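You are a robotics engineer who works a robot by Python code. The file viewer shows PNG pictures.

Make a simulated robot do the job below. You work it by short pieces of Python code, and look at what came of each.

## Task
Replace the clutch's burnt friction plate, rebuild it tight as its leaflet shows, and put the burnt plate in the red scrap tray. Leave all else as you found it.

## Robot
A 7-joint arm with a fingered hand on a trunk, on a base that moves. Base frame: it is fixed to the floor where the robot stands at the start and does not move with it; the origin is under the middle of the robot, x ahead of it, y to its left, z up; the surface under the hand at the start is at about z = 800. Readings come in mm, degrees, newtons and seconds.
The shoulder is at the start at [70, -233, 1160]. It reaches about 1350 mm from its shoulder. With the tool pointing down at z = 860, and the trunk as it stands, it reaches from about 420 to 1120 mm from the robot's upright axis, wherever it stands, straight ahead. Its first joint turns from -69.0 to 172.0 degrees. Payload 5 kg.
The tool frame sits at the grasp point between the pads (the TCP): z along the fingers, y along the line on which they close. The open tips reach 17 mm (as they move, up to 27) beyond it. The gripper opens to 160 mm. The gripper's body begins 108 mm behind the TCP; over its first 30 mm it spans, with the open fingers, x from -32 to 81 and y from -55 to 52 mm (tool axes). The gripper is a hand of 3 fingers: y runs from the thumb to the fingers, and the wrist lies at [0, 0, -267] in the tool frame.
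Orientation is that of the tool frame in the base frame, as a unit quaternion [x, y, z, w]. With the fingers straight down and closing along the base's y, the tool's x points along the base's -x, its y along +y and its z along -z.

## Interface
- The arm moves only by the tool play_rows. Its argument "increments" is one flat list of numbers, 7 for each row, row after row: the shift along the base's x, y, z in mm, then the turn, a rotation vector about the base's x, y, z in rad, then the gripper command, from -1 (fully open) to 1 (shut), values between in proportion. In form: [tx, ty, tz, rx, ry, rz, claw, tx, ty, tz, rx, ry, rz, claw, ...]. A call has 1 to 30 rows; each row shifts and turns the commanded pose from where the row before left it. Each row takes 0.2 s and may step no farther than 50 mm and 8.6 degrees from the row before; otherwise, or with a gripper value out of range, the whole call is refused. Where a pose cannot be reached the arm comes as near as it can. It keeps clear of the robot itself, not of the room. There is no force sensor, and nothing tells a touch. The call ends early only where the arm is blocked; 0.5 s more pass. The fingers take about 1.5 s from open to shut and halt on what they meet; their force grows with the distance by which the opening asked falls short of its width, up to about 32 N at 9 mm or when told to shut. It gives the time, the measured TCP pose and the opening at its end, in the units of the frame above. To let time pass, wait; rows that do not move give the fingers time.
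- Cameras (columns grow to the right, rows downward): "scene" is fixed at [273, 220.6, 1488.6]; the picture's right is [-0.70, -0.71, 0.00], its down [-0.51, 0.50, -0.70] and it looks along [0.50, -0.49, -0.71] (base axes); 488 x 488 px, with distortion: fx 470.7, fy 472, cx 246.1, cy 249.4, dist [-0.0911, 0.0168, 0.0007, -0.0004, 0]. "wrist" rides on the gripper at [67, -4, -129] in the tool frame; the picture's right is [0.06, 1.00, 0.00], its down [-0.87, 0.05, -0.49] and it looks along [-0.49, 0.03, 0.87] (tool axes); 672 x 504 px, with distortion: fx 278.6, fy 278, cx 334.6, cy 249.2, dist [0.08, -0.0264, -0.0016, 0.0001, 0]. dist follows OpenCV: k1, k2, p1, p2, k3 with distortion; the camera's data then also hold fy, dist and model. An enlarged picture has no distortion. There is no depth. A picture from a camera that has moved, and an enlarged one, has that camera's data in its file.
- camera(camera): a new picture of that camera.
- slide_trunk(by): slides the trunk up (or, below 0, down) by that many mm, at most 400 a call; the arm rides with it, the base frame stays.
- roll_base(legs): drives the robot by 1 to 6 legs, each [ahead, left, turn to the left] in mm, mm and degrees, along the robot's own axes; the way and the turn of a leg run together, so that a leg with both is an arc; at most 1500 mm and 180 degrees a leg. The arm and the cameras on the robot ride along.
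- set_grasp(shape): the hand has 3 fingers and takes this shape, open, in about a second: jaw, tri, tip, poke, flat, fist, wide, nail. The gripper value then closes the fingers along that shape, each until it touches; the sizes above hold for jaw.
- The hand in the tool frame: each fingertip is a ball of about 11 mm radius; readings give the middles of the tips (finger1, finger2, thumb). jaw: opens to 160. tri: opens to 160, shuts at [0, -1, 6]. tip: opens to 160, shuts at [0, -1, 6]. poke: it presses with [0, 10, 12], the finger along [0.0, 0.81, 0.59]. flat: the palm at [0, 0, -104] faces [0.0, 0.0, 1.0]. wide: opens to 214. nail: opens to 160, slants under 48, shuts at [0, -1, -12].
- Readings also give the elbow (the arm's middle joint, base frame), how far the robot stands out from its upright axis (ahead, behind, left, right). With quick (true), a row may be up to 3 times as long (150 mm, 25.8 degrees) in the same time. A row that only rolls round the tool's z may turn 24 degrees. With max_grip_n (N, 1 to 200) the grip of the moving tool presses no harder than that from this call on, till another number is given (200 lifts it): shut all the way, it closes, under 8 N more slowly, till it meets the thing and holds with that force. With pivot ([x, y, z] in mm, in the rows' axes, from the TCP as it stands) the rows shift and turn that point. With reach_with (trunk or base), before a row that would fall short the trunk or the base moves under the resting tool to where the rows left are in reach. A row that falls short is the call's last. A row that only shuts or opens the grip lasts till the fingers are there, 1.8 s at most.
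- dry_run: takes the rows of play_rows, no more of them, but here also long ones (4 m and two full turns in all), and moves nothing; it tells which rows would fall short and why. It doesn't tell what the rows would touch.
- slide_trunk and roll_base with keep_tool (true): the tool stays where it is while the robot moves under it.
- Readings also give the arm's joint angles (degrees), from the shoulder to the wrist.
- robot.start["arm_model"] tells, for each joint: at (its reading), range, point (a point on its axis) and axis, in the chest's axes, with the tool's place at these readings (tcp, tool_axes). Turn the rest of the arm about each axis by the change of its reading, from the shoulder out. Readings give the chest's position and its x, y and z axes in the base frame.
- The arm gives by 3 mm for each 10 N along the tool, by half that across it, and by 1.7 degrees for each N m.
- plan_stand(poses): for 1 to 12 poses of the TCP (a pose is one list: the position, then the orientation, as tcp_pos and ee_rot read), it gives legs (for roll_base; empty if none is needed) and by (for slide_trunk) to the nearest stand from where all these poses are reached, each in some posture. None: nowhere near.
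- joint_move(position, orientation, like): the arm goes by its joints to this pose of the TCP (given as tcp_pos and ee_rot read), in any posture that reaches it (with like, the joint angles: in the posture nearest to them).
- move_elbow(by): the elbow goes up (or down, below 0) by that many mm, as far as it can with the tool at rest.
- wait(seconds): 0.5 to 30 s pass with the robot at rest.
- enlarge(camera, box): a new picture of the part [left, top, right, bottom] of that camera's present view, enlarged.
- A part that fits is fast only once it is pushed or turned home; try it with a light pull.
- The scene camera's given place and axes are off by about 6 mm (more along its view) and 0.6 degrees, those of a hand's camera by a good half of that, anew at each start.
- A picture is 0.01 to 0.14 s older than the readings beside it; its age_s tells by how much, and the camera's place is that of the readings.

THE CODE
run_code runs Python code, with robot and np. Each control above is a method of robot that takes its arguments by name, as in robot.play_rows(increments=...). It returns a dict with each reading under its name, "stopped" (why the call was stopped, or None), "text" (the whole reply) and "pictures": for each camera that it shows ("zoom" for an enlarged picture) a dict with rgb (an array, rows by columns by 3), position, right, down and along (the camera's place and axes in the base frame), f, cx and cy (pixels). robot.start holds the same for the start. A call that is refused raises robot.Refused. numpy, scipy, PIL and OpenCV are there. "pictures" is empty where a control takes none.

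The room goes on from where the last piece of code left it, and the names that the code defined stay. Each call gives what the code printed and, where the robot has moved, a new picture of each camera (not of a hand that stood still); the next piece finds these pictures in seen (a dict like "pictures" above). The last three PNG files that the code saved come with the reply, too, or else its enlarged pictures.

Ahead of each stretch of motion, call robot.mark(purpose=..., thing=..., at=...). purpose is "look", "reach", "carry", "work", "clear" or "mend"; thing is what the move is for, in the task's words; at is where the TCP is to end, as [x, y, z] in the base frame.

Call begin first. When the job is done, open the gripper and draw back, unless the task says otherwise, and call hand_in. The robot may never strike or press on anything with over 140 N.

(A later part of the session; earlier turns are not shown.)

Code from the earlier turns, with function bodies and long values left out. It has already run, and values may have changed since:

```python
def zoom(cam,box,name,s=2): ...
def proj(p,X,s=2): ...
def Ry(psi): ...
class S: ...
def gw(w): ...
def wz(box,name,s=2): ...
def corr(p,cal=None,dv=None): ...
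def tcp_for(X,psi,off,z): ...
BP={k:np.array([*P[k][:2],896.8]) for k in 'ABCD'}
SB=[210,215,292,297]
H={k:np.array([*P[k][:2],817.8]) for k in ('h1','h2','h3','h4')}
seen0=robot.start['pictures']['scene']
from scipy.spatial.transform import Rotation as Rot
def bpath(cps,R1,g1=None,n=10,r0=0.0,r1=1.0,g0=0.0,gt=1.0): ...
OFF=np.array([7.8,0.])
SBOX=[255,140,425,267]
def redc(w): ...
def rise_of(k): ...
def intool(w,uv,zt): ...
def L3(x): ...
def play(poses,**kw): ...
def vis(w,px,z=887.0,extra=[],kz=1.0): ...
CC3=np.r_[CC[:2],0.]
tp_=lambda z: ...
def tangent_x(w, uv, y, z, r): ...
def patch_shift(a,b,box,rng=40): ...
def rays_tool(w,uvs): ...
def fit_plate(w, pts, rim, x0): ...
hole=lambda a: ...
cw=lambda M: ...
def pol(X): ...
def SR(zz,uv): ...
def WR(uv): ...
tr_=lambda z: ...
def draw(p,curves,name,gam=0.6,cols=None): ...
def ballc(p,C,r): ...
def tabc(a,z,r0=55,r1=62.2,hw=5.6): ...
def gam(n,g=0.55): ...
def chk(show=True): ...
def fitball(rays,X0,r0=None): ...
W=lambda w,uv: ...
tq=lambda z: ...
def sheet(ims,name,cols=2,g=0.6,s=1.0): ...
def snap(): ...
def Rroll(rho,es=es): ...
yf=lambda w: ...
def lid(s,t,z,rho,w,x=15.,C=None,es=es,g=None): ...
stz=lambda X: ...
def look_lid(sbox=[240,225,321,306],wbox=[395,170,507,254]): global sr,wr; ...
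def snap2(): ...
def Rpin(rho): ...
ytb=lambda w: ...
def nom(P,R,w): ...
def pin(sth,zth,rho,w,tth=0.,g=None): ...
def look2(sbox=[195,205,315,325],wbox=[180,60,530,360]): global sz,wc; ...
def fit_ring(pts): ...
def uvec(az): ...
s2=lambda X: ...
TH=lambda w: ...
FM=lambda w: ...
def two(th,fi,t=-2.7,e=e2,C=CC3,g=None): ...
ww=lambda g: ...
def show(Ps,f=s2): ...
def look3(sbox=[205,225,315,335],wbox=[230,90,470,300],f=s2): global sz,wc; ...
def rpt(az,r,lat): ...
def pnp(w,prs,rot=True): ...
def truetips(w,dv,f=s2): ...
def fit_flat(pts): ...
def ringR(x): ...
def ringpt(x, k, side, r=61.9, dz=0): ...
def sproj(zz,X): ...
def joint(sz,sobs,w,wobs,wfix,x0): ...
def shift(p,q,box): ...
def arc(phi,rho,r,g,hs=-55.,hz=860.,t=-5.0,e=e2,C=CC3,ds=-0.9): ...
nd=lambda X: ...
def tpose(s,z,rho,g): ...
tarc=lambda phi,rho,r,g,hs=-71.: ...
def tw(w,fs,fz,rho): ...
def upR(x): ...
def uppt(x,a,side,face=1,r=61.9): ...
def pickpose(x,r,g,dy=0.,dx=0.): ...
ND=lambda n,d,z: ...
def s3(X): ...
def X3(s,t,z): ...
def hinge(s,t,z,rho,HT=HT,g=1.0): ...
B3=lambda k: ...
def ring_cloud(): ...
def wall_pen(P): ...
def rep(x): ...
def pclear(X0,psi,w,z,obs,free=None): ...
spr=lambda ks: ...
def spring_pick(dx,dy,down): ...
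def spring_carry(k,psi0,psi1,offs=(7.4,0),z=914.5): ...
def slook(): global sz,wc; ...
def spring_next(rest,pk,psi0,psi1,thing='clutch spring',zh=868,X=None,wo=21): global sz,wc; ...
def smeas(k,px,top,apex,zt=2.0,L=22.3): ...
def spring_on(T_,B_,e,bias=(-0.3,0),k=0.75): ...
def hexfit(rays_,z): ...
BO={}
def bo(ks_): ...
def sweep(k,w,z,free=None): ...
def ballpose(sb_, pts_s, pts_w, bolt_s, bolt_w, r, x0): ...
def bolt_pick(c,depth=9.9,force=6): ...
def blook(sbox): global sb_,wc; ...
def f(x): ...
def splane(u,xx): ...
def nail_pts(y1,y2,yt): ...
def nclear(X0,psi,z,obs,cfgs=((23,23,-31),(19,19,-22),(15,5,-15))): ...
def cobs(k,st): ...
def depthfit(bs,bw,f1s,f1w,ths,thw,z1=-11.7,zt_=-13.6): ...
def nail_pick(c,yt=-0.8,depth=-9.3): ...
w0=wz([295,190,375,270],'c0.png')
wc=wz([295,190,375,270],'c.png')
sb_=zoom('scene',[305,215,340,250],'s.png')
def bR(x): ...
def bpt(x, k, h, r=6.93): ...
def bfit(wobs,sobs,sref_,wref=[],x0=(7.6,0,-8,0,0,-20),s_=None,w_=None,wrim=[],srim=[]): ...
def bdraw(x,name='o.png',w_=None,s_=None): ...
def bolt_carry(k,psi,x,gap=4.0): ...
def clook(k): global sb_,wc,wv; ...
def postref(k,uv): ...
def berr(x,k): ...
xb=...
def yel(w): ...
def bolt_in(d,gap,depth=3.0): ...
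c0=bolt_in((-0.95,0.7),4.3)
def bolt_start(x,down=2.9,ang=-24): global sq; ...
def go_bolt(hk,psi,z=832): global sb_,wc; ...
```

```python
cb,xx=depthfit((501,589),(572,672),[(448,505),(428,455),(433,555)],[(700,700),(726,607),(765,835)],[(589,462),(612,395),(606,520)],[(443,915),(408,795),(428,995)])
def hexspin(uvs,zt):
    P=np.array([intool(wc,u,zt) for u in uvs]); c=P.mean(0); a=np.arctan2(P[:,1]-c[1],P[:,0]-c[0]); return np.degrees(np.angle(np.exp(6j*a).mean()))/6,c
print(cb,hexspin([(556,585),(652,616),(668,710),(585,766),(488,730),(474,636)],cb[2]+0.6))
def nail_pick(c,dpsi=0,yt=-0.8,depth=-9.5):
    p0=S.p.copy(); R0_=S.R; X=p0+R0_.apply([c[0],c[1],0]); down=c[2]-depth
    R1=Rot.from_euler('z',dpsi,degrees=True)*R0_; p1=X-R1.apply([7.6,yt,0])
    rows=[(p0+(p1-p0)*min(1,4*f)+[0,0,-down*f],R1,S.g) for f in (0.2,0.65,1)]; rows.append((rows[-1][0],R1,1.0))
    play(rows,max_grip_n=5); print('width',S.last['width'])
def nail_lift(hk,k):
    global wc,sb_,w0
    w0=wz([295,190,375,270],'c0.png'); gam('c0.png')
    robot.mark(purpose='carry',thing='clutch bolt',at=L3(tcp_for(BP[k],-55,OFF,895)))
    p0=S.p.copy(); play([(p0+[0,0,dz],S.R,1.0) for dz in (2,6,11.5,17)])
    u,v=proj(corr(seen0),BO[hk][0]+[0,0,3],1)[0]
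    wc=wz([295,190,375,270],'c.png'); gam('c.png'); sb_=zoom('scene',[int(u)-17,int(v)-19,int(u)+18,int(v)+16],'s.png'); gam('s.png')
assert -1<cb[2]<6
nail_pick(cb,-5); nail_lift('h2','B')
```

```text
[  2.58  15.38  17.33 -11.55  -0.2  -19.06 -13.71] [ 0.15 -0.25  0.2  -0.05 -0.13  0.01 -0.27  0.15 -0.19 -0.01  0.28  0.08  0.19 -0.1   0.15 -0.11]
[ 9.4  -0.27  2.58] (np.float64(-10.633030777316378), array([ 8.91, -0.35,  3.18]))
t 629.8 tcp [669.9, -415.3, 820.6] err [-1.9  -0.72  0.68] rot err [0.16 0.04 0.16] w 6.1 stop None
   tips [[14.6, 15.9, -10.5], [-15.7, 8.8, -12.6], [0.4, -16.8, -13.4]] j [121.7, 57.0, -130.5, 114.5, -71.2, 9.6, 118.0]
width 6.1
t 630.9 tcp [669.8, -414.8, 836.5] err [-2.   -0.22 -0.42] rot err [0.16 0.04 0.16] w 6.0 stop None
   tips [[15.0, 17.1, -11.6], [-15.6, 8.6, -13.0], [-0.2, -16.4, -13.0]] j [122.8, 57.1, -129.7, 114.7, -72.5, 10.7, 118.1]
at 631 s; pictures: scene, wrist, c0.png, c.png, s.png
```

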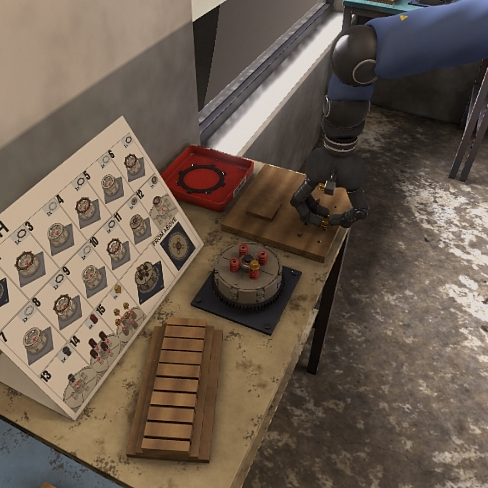

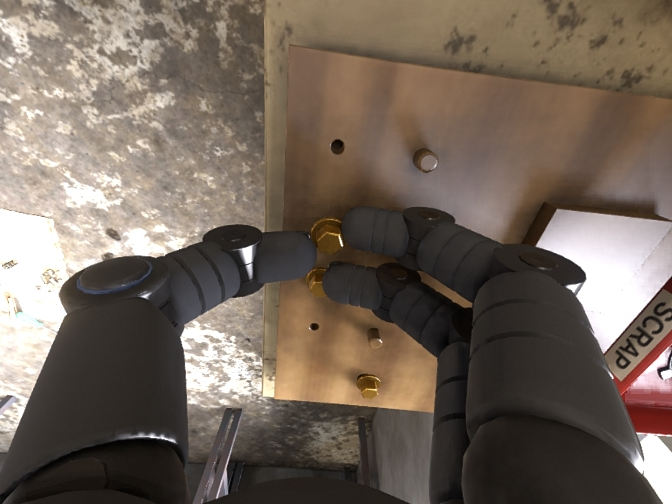

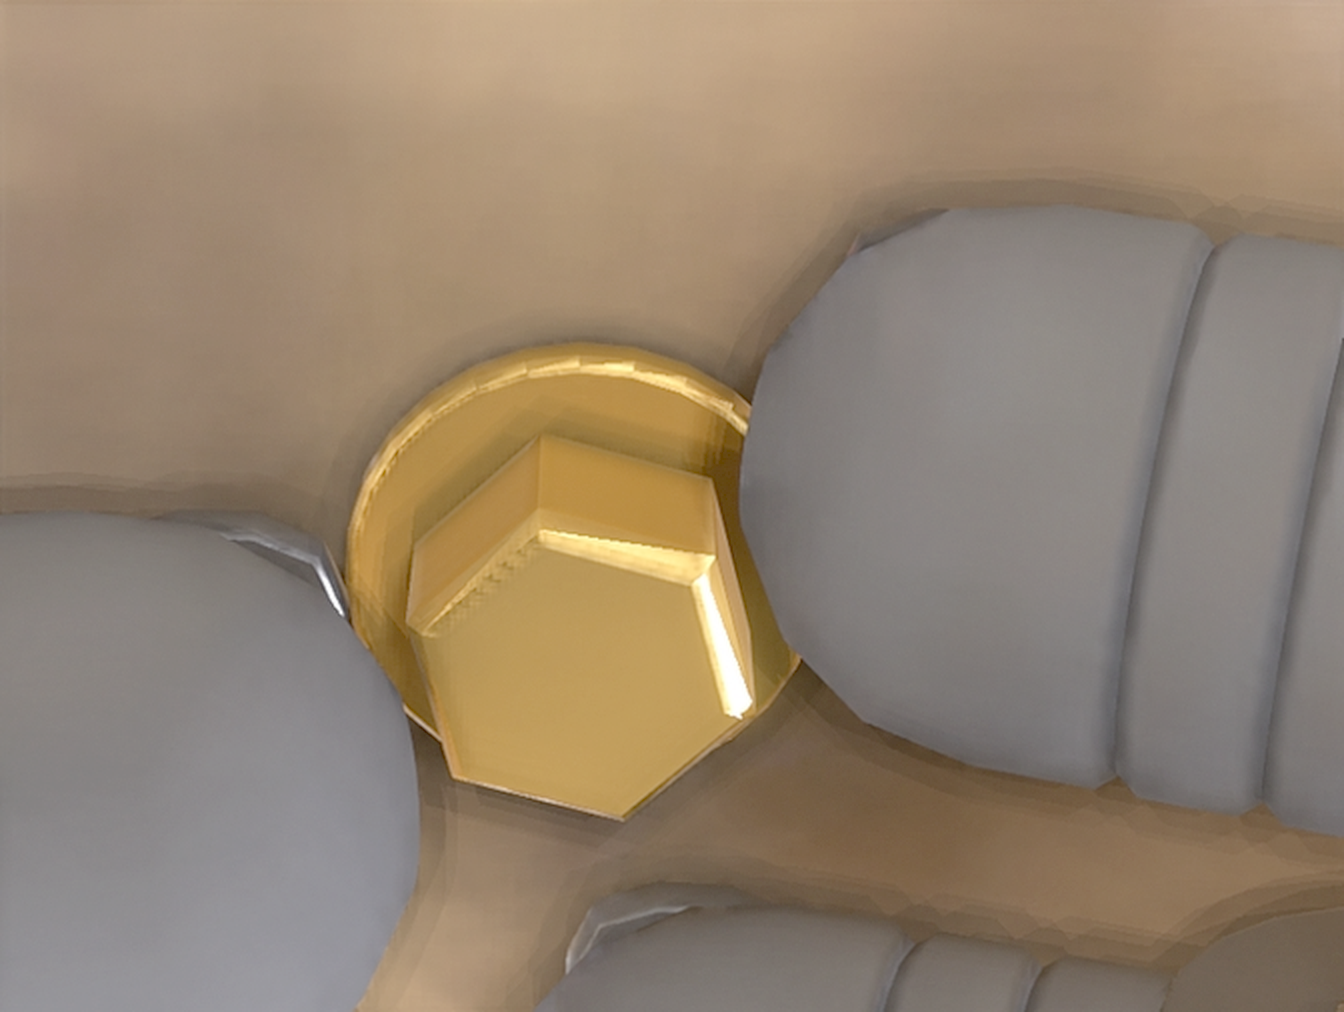

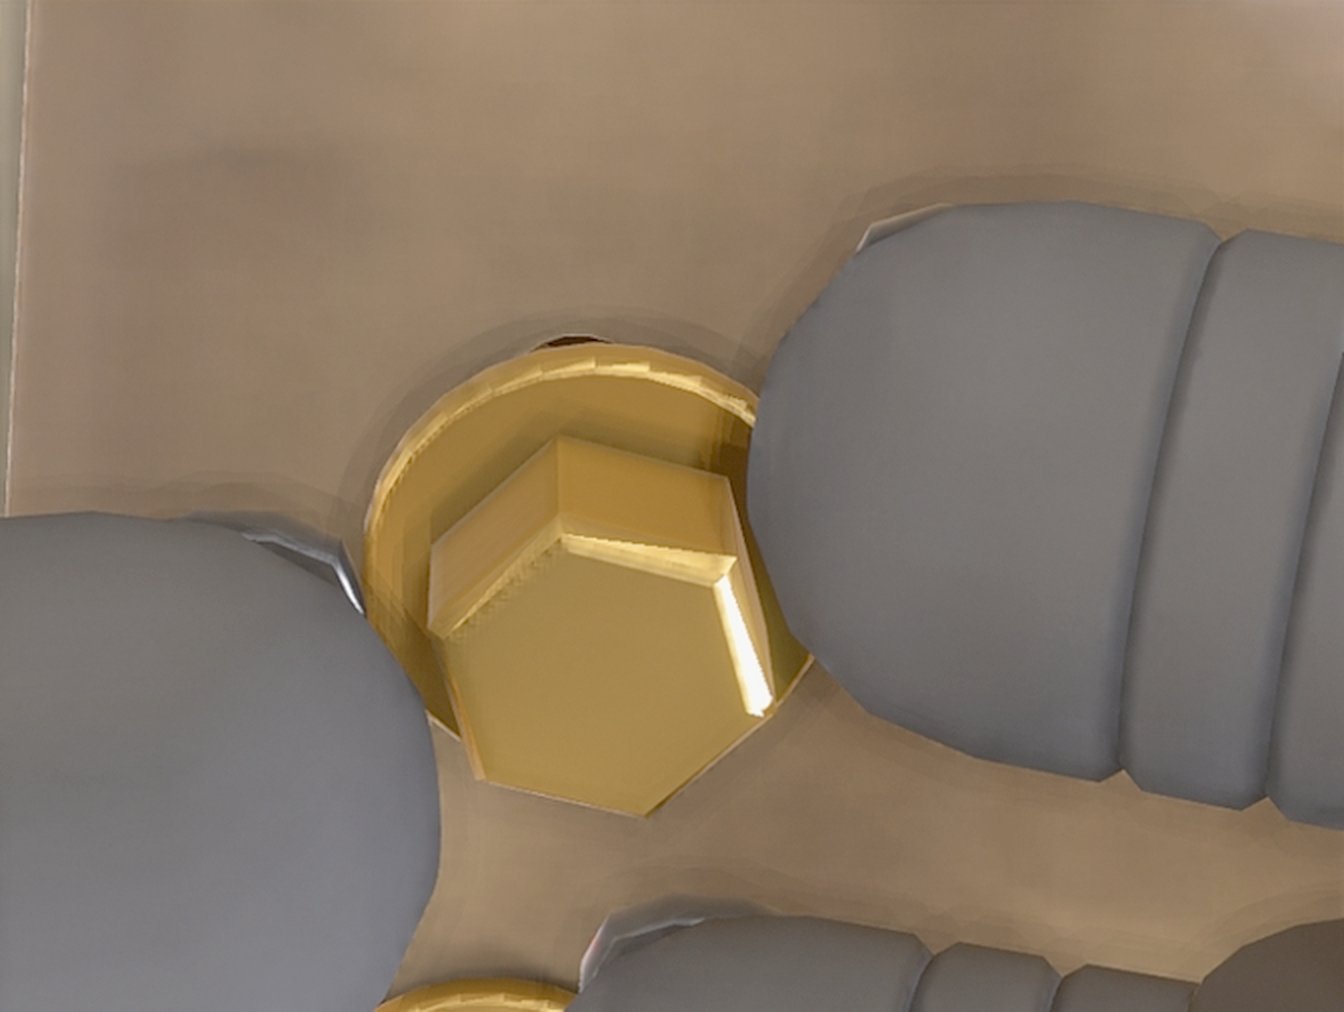

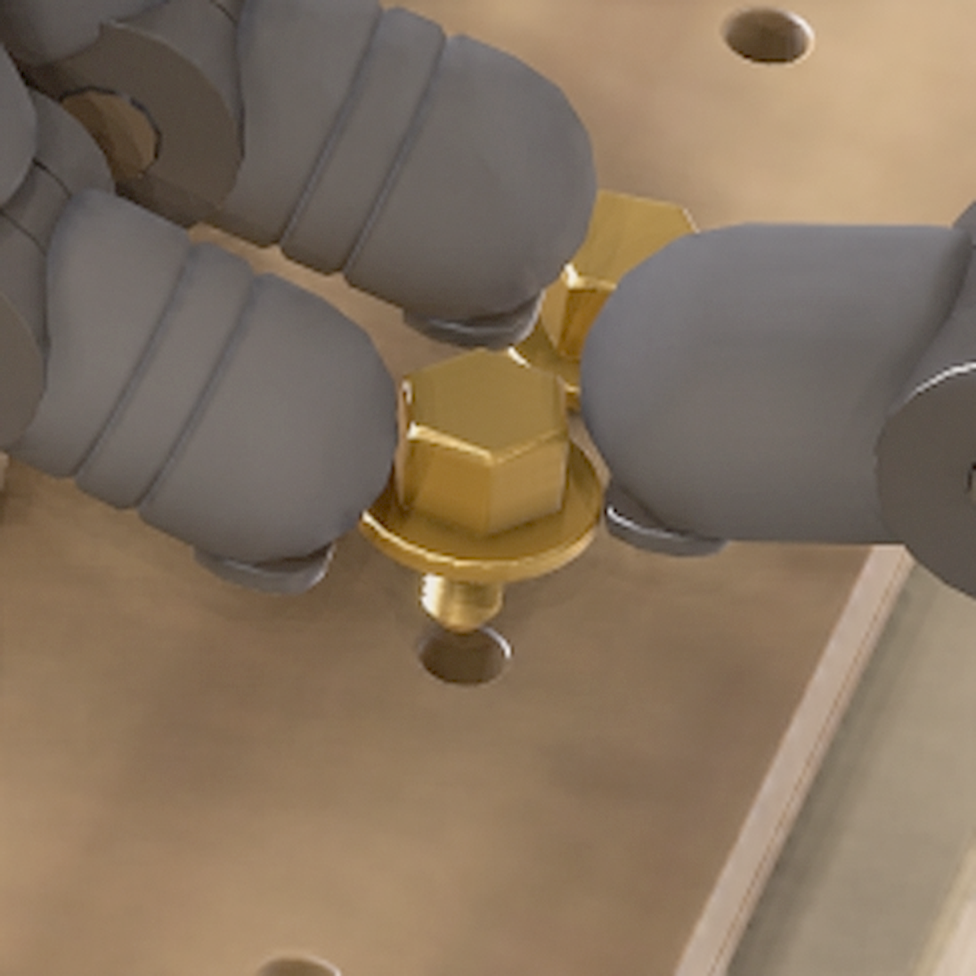

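```python
xb=bfit([((562,533),(0,0.6)),((738,556),(1,0.6)),((775,703),(2,0.6)),((645,817),(3,0.6)),((480,779),(4,0.6)),((428,628),(5,0.6)),((560,436),(0,8)),((728,476),(1,8)),((434,548),(5,8))],
        [((493,462),(0,0.6)),((568,433),(5,0.6)),((406,437),(1,0.6)),((490,536),(0,8)),((565,506),(5,8)),((402,510),(1,8)),((461,615),(0,20.6,0))],((464,654),H['h2']),
        wrim=[((590,342),(9.6,9.5)),((364,550),(9.0,9.5))],x0=(6,1,-9,0,0,-15))
bolt_carry('B',-55,xb); clook('B')
```

```text
top [ 4.13  1.49 -7.8 ] tilt [3.1 2.6] spin -17 tip [ 5.04  0.38 12.75] dv [-0.52  0.3  -0.53] rms 0.94
[(217, 836), (212, 852), (202, 868), (186, 883), (164, 896), (138, 906), (111, 912), (86, 914), (64, 913), (47, 910), (36, 905), (30, 900), (27, 895), (27, 891)]
t 634.1 tcp [665.6, -221.6, 904.2] err [-1.22 -0.81  0.28] rot err [ 0.21  0.04 -0.07] w 5.9 stop None
   tips [[15.0, 17.1, -11.6], [-15.6, 8.6, -13.0], [-0.2, -16.4, -13.0]] j [123.4, 41.9, -120.9, 122.1, -70.3, 12.5, 131.7]
at 634 s; pictures: scene, wrist, v.png, c.png, s.png
```

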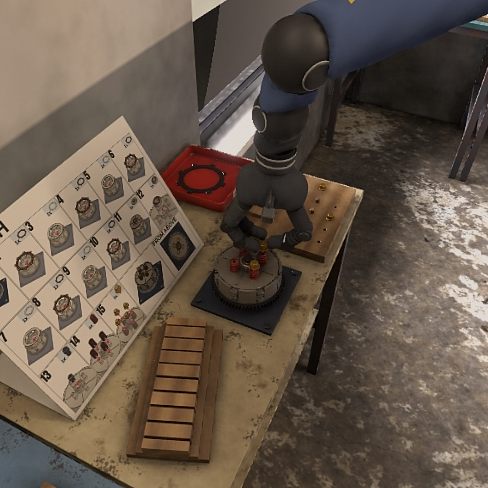

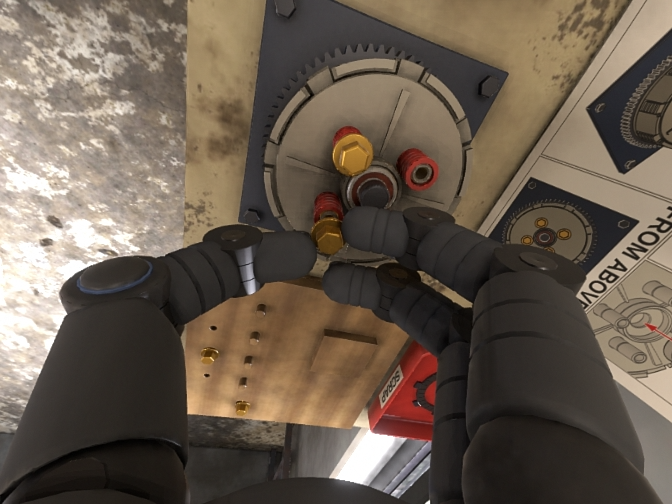

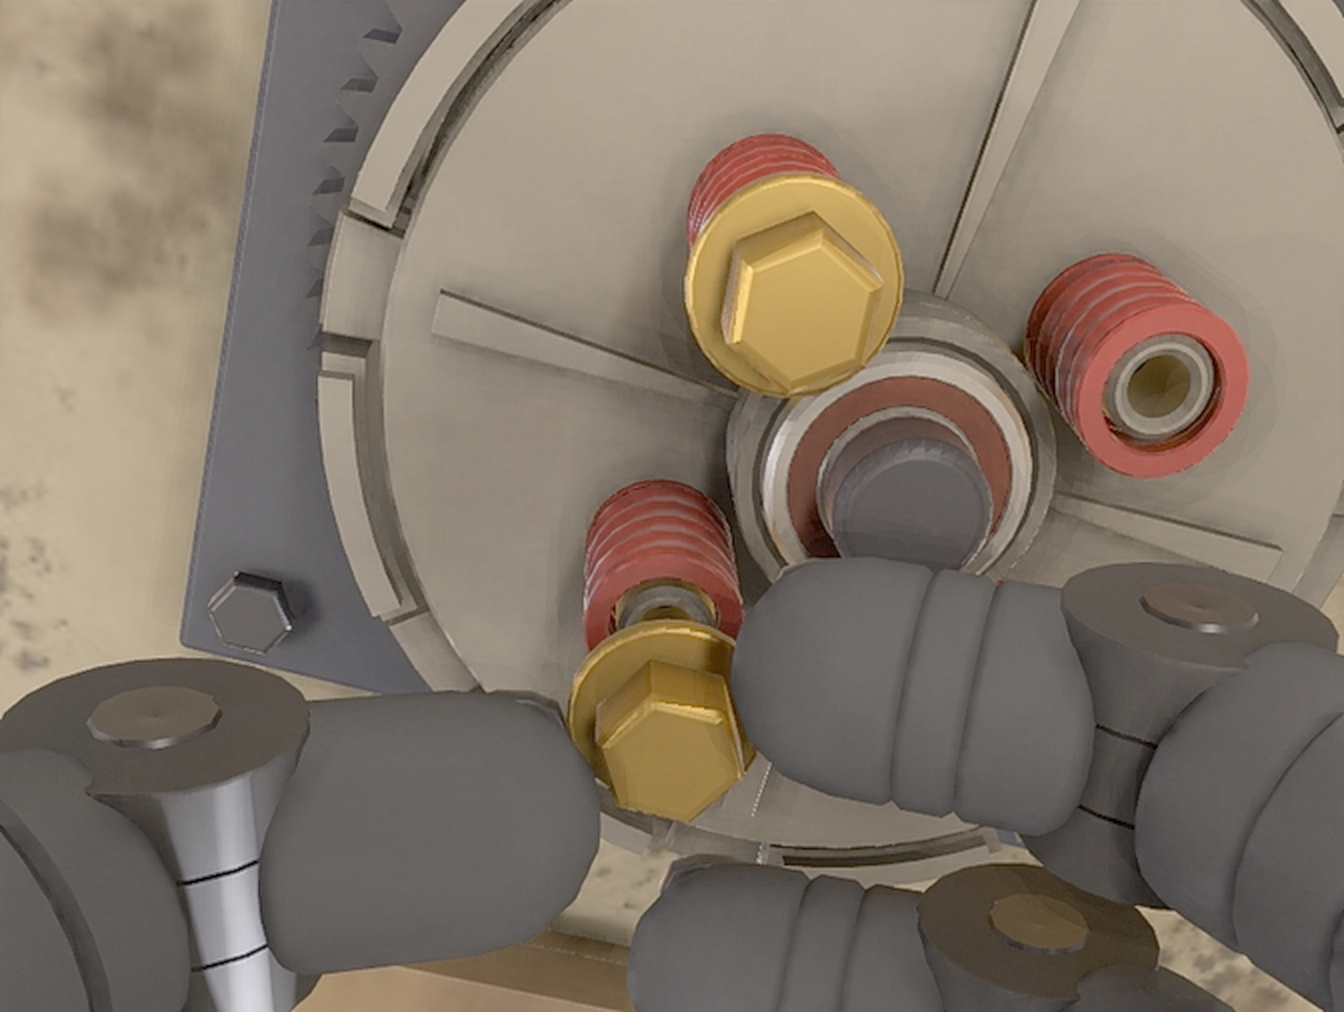

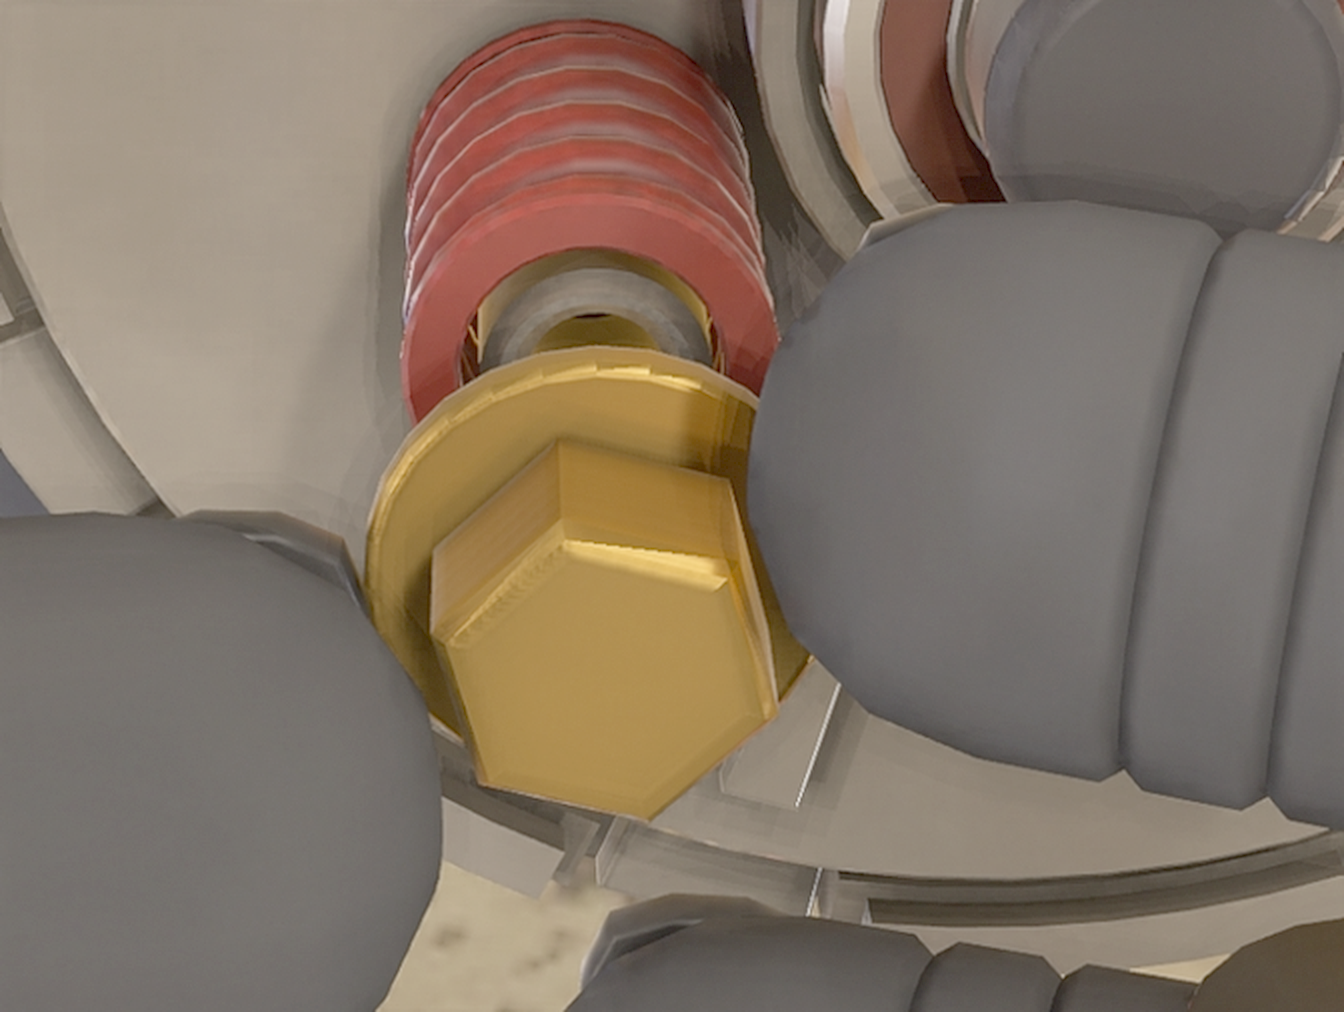

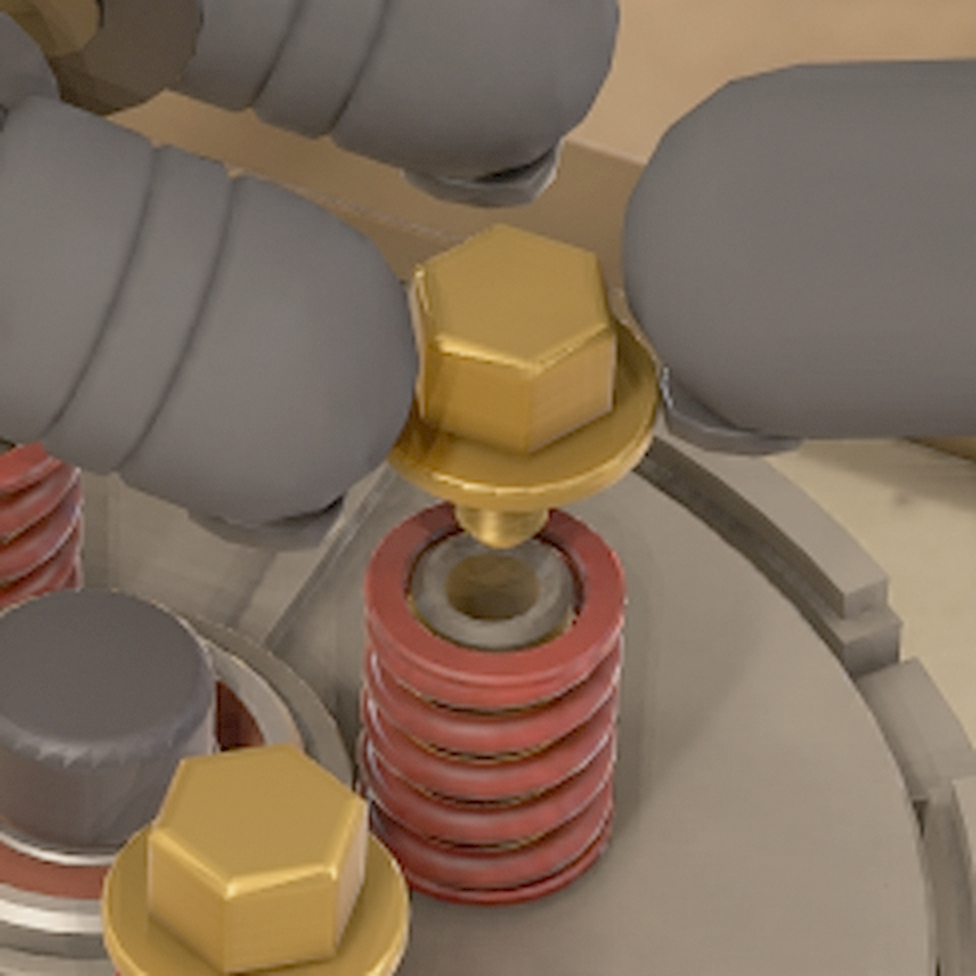

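```python
for k,st in (('A',dict(D=5.2)),('B',dict(A=0,D=0)),('C',dict(A=0,D=0,B=5.2))):
    print(k,{a:nclear(BP[k],a,893.3,cobs(k,st),cfgs=((18.5,18.5,-20),(17,8,-16))) for a in range(-95,-5,10)})
xb=bfit([((564,537),(0,0.6)),((738,558),(1,0.6)),((778,706),(2,0.6)),((648,821),(3,0.6)),((482,783),(4,0.6)),((431,632),(5,0.6)),((560,440),(0,8)),((729,479),(1,8)),((435,551),(5,8))],
        [((534,374),(0,0.6)),((616,333),(5,0.6)),((423,348),(1,0.6)),((531,453),(0,8)),((612,409),(5,8)),((420,420),(1,8)),((503,526),(0,20.6,0))],((493,586),B3('B')),
        wref=postref('B',(594,314))+[(wv,(1164,385),B3('C'))],wrim=[((590,345),(9.6,9.5)),((366,550),(9.0,9.5))],x0=xb[:6])
et_,eh_=berr(xb,'B')
```

```text
A {-95: (5.5, 'th'), -85: (6.9, 'th'), -75: (7.1, 'th'), -65: (7.2, 'th'), -55: (8.6, 'th'), -45: (11.5, 'th'), -35: (10.6, 'f1'), -25: (7.9, 'f1'), -15: (6.5, 'f1')}
B {-95: (1.5, 'f1'), -85: (1.1, 'f1'), -75: (1.3, 'f1'), -65: (2.9, 'f1'), -55: (3.6, 'f2'), -45: (0.7, 'f2'), -35: (-1.2, 'f2'), -25: (-2.3, 'f2'), -15: (-3.1, 'f2')}
C {-95: (-1.1, 'f2'), -85: (-0.1, 'th'), -75: (1.1, 'th'), -65: (2.5, 'th'), -55: (1.3, 'th'), -45: (0.9, 'th'), -35: (1.2, 'th'), -25: (2.0, 'th'), -15: (1.7, 'th')}
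top [ 4.81  1.55 -9.5 ] tilt [2.8 2.5] spin -18 tip [ 5.72  0.54 11.05] dv [ 0.33 -1.18 -0.12] rms 1.10
tip-post [-0.1  -0.58  5.53] top-post [-0.19 -0.72 26.13] true-cmd [ 0.3 -1.3 -0.2]
at 634 s; pictures: none, as the robot has not moved
```

```python
d=B3('A')-B3('B')-np.r_[et_[:2],et_[2]-4.2]; p1=S.p+d
robot.mark(purpose='carry',thing='clutch bolt',at=L3(p1-[0,0,10]))
play(bpath([S.p+[0,0,4],p1+[0,0,6],p1],S.R,n=5)); clook('A')
```

```text
t 635.4 tcp [702.8, -208.8, 903.5] err [ 0.15 -1.99  0.91] rot err [0.16 0.2  0.08] w 5.9 stop None
   tips [[15.0, 17.1, -11.6], [-15.6, 8.6, -13.0], [-0.2, -16.4, -13.0]] j [122.3, 39.0, -121.2, 117.0, -69.5, 13.5, 129.7]
at 635 s; pictures: scene, wrist, v.png, c.png, s.png
```

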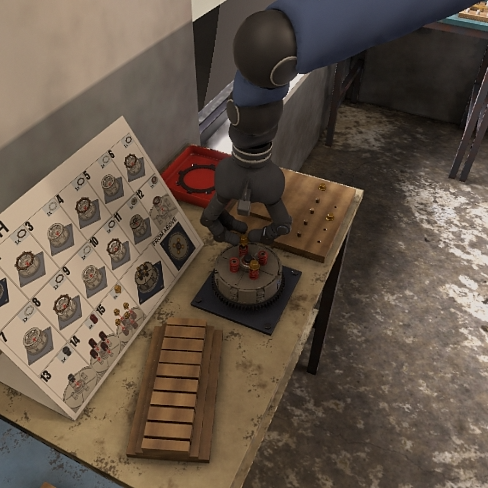

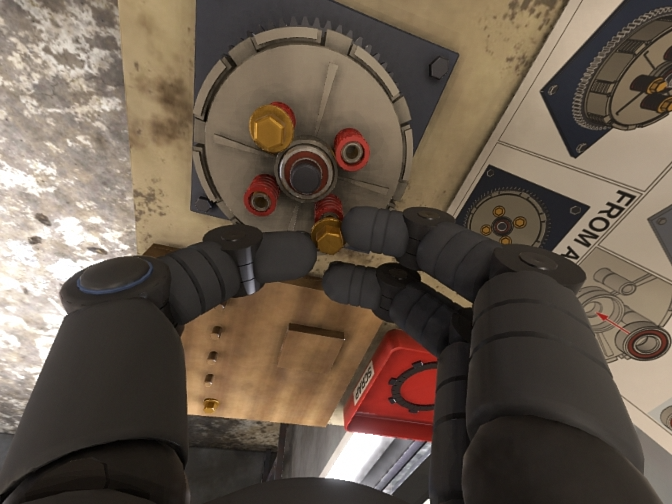

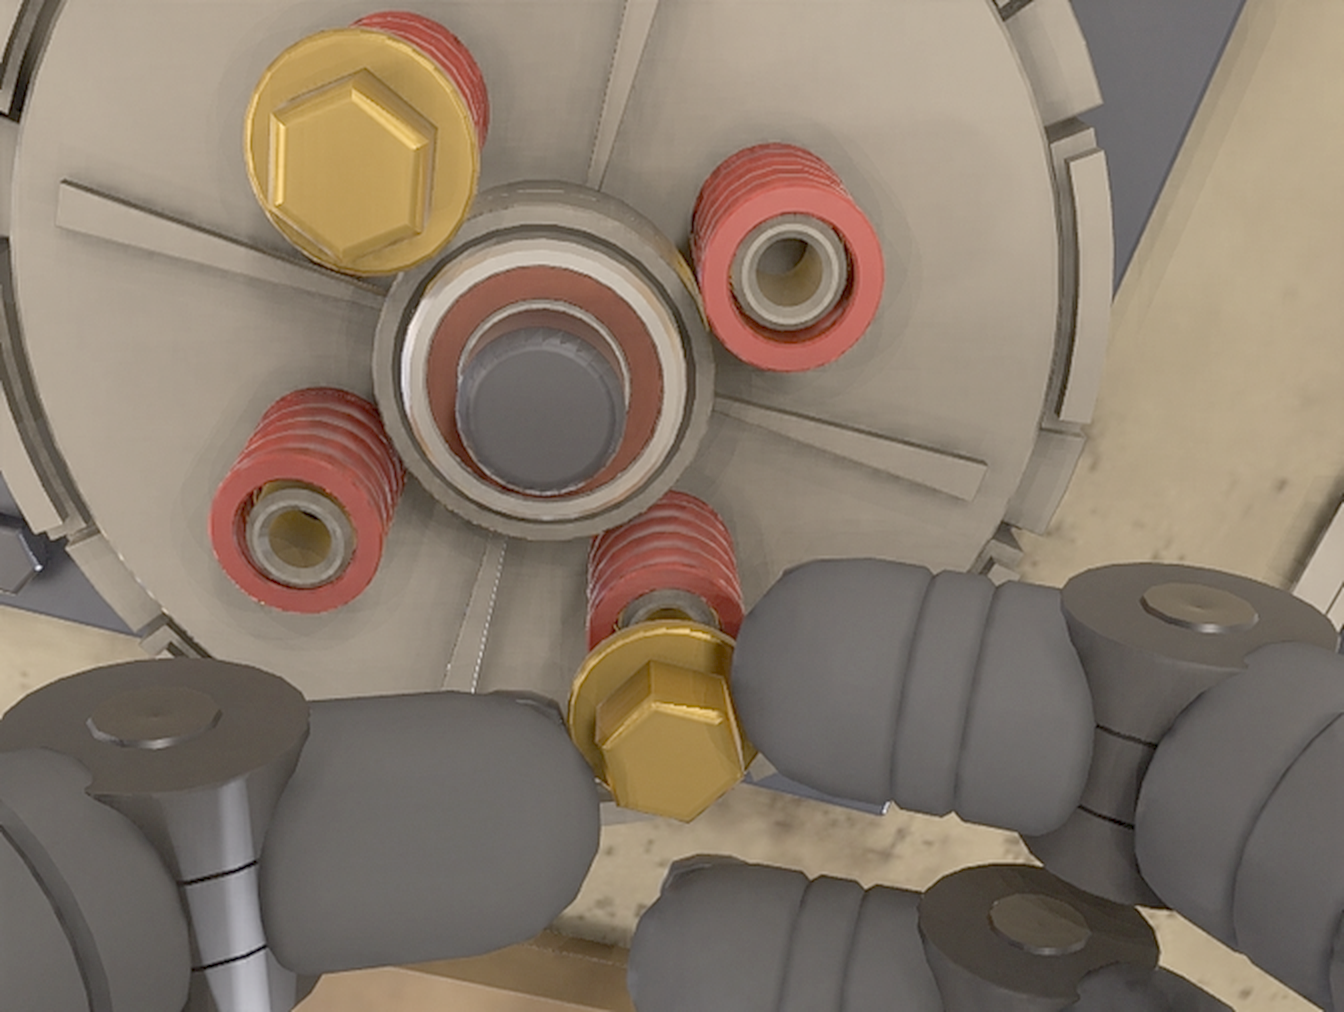

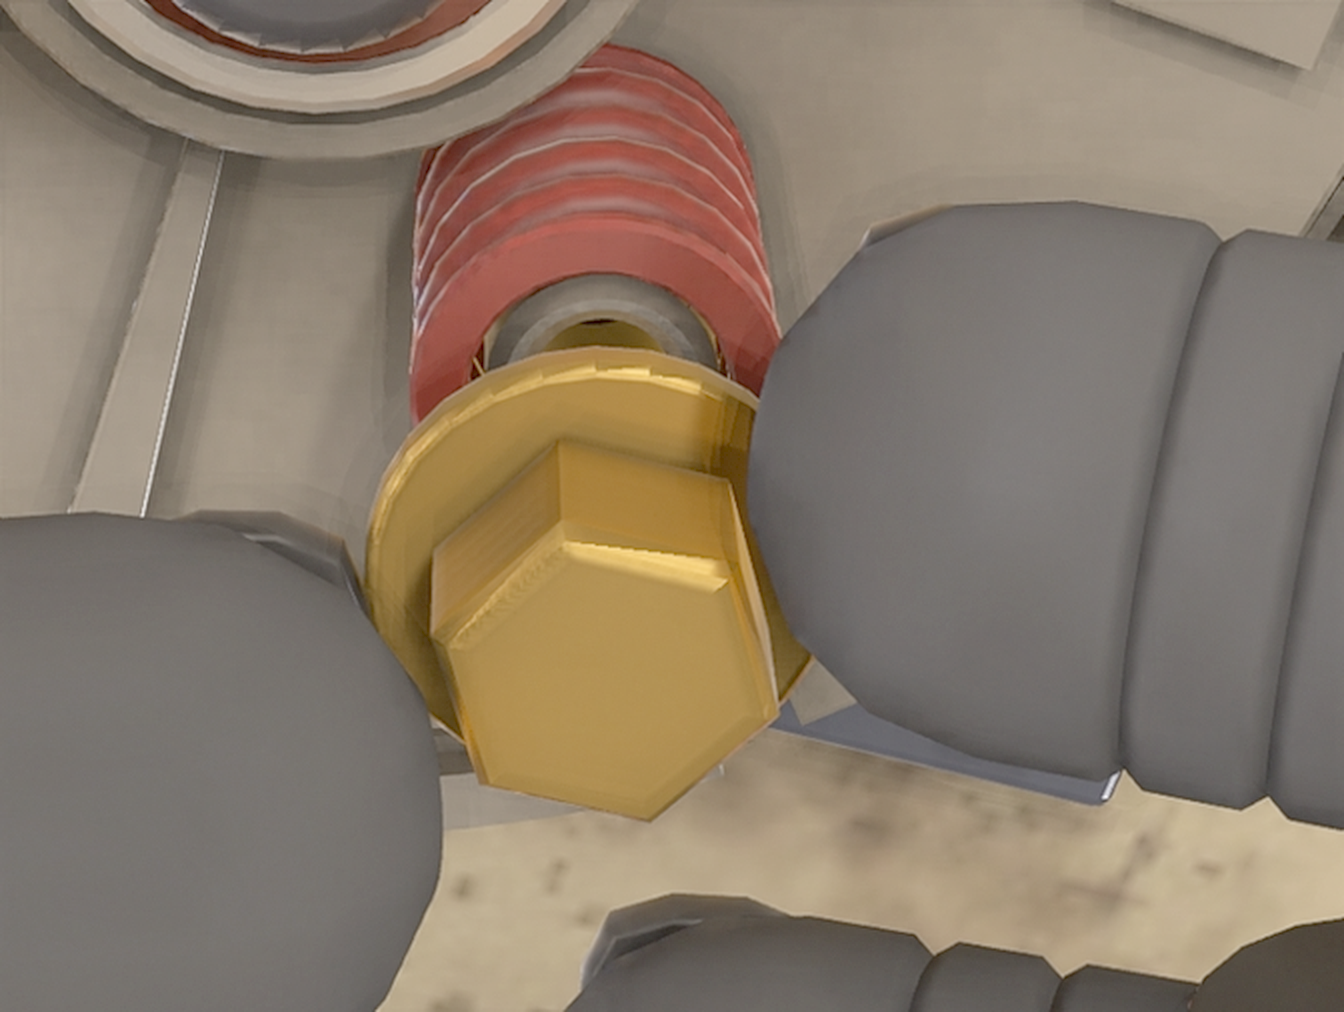

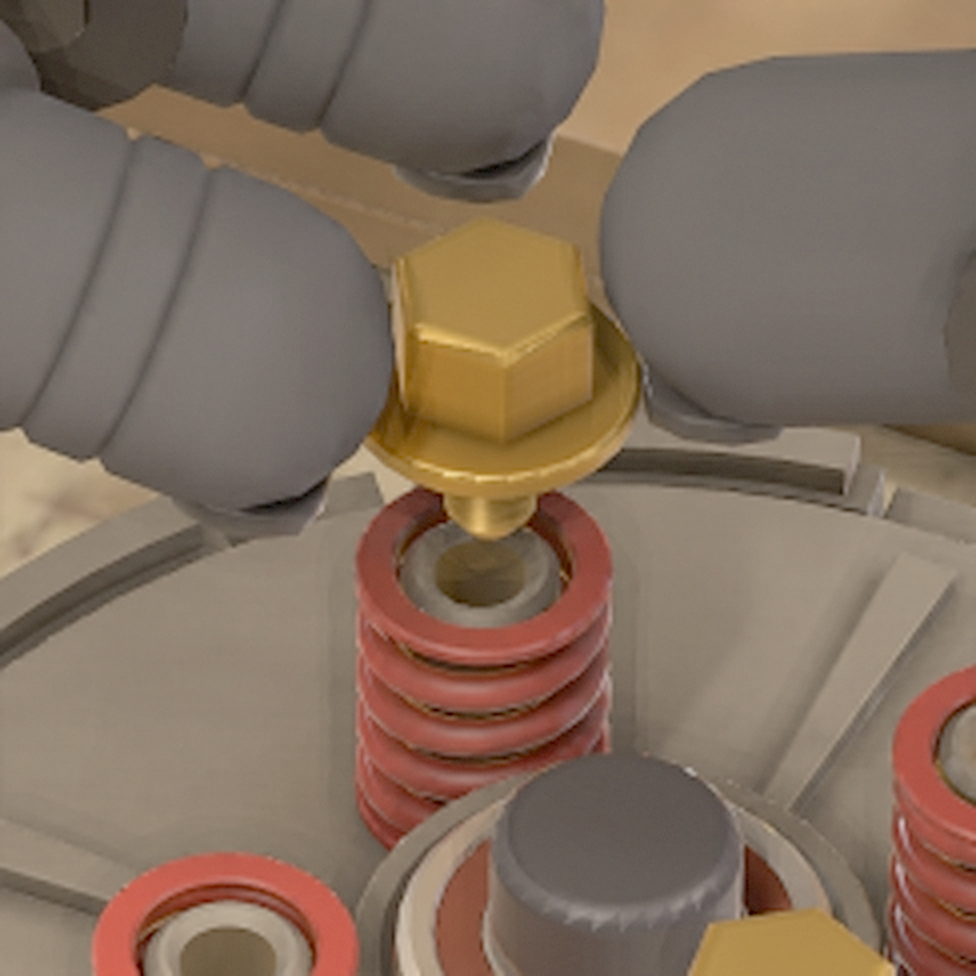

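```python
wo_=[((564,537),(0,0.6)),((738,558),(1,0.6)),((778,706),(2,0.6)),((648,821),(3,0.6)),((482,783),(4,0.6)),((431,632),(5,0.6)),((560,440),(0,8)),((729,479),(1,8)),((435,551),(5,8))]
xb=bfit(wo_,[((505,364),(0,0.6)),((593,324),(5,0.6)),((404,340),(1,0.6)),((504,444),(0,8)),((592,401),(5,8)),((403,412),(1,8)),((489,519),(0,20.6,0))],((480,574),B3('A')),
        wref=postref('A',(600,320))+[(wv,(790,272),B3('C')),(wv,(301,538),B3('B'))],wrim=[((590,345),(9.6,9.5)),((366,550),(9.0,9.5))],x0=xb[:6])
et_,eh_=berr(xb,'A')
assert np.abs(et_[:2]).max()<2.5
c0=bolt_in(-et_[:2],et_[2]); clook('A'); print(yel(wc)-c0)
```

```text
top [ 4.46  1.52 -8.79] tilt [2.8 2.6] spin -18 tip [ 5.39  0.51 11.76] dv [-0.55  0.62  2.7 ] rms 0.95
tip-post [-0.54 -0.32  5.61] top-post [-0.6  -0.47 26.21] true-cmd [-0.5 -1.3  1.9]
t 636.7 tcp [701.6, -206.8, 893.7] err [-1.59 -0.31 -0.28] rot err [ 0.05 -0.01  0.08] w 0.0 stop None
   tips [[15.6, 10.2, -12.6], [-14.0, 7.6, -11.9], [-0.4, -9.9, -12.9]] j [121.5, 38.9, -121.2, 117.1, -69.1, 12.6, 129.9]
[ -13.73  -28.52 -303.29]
at 637 s; pictures: scene, wrist, v.png, c.png, s.png
```

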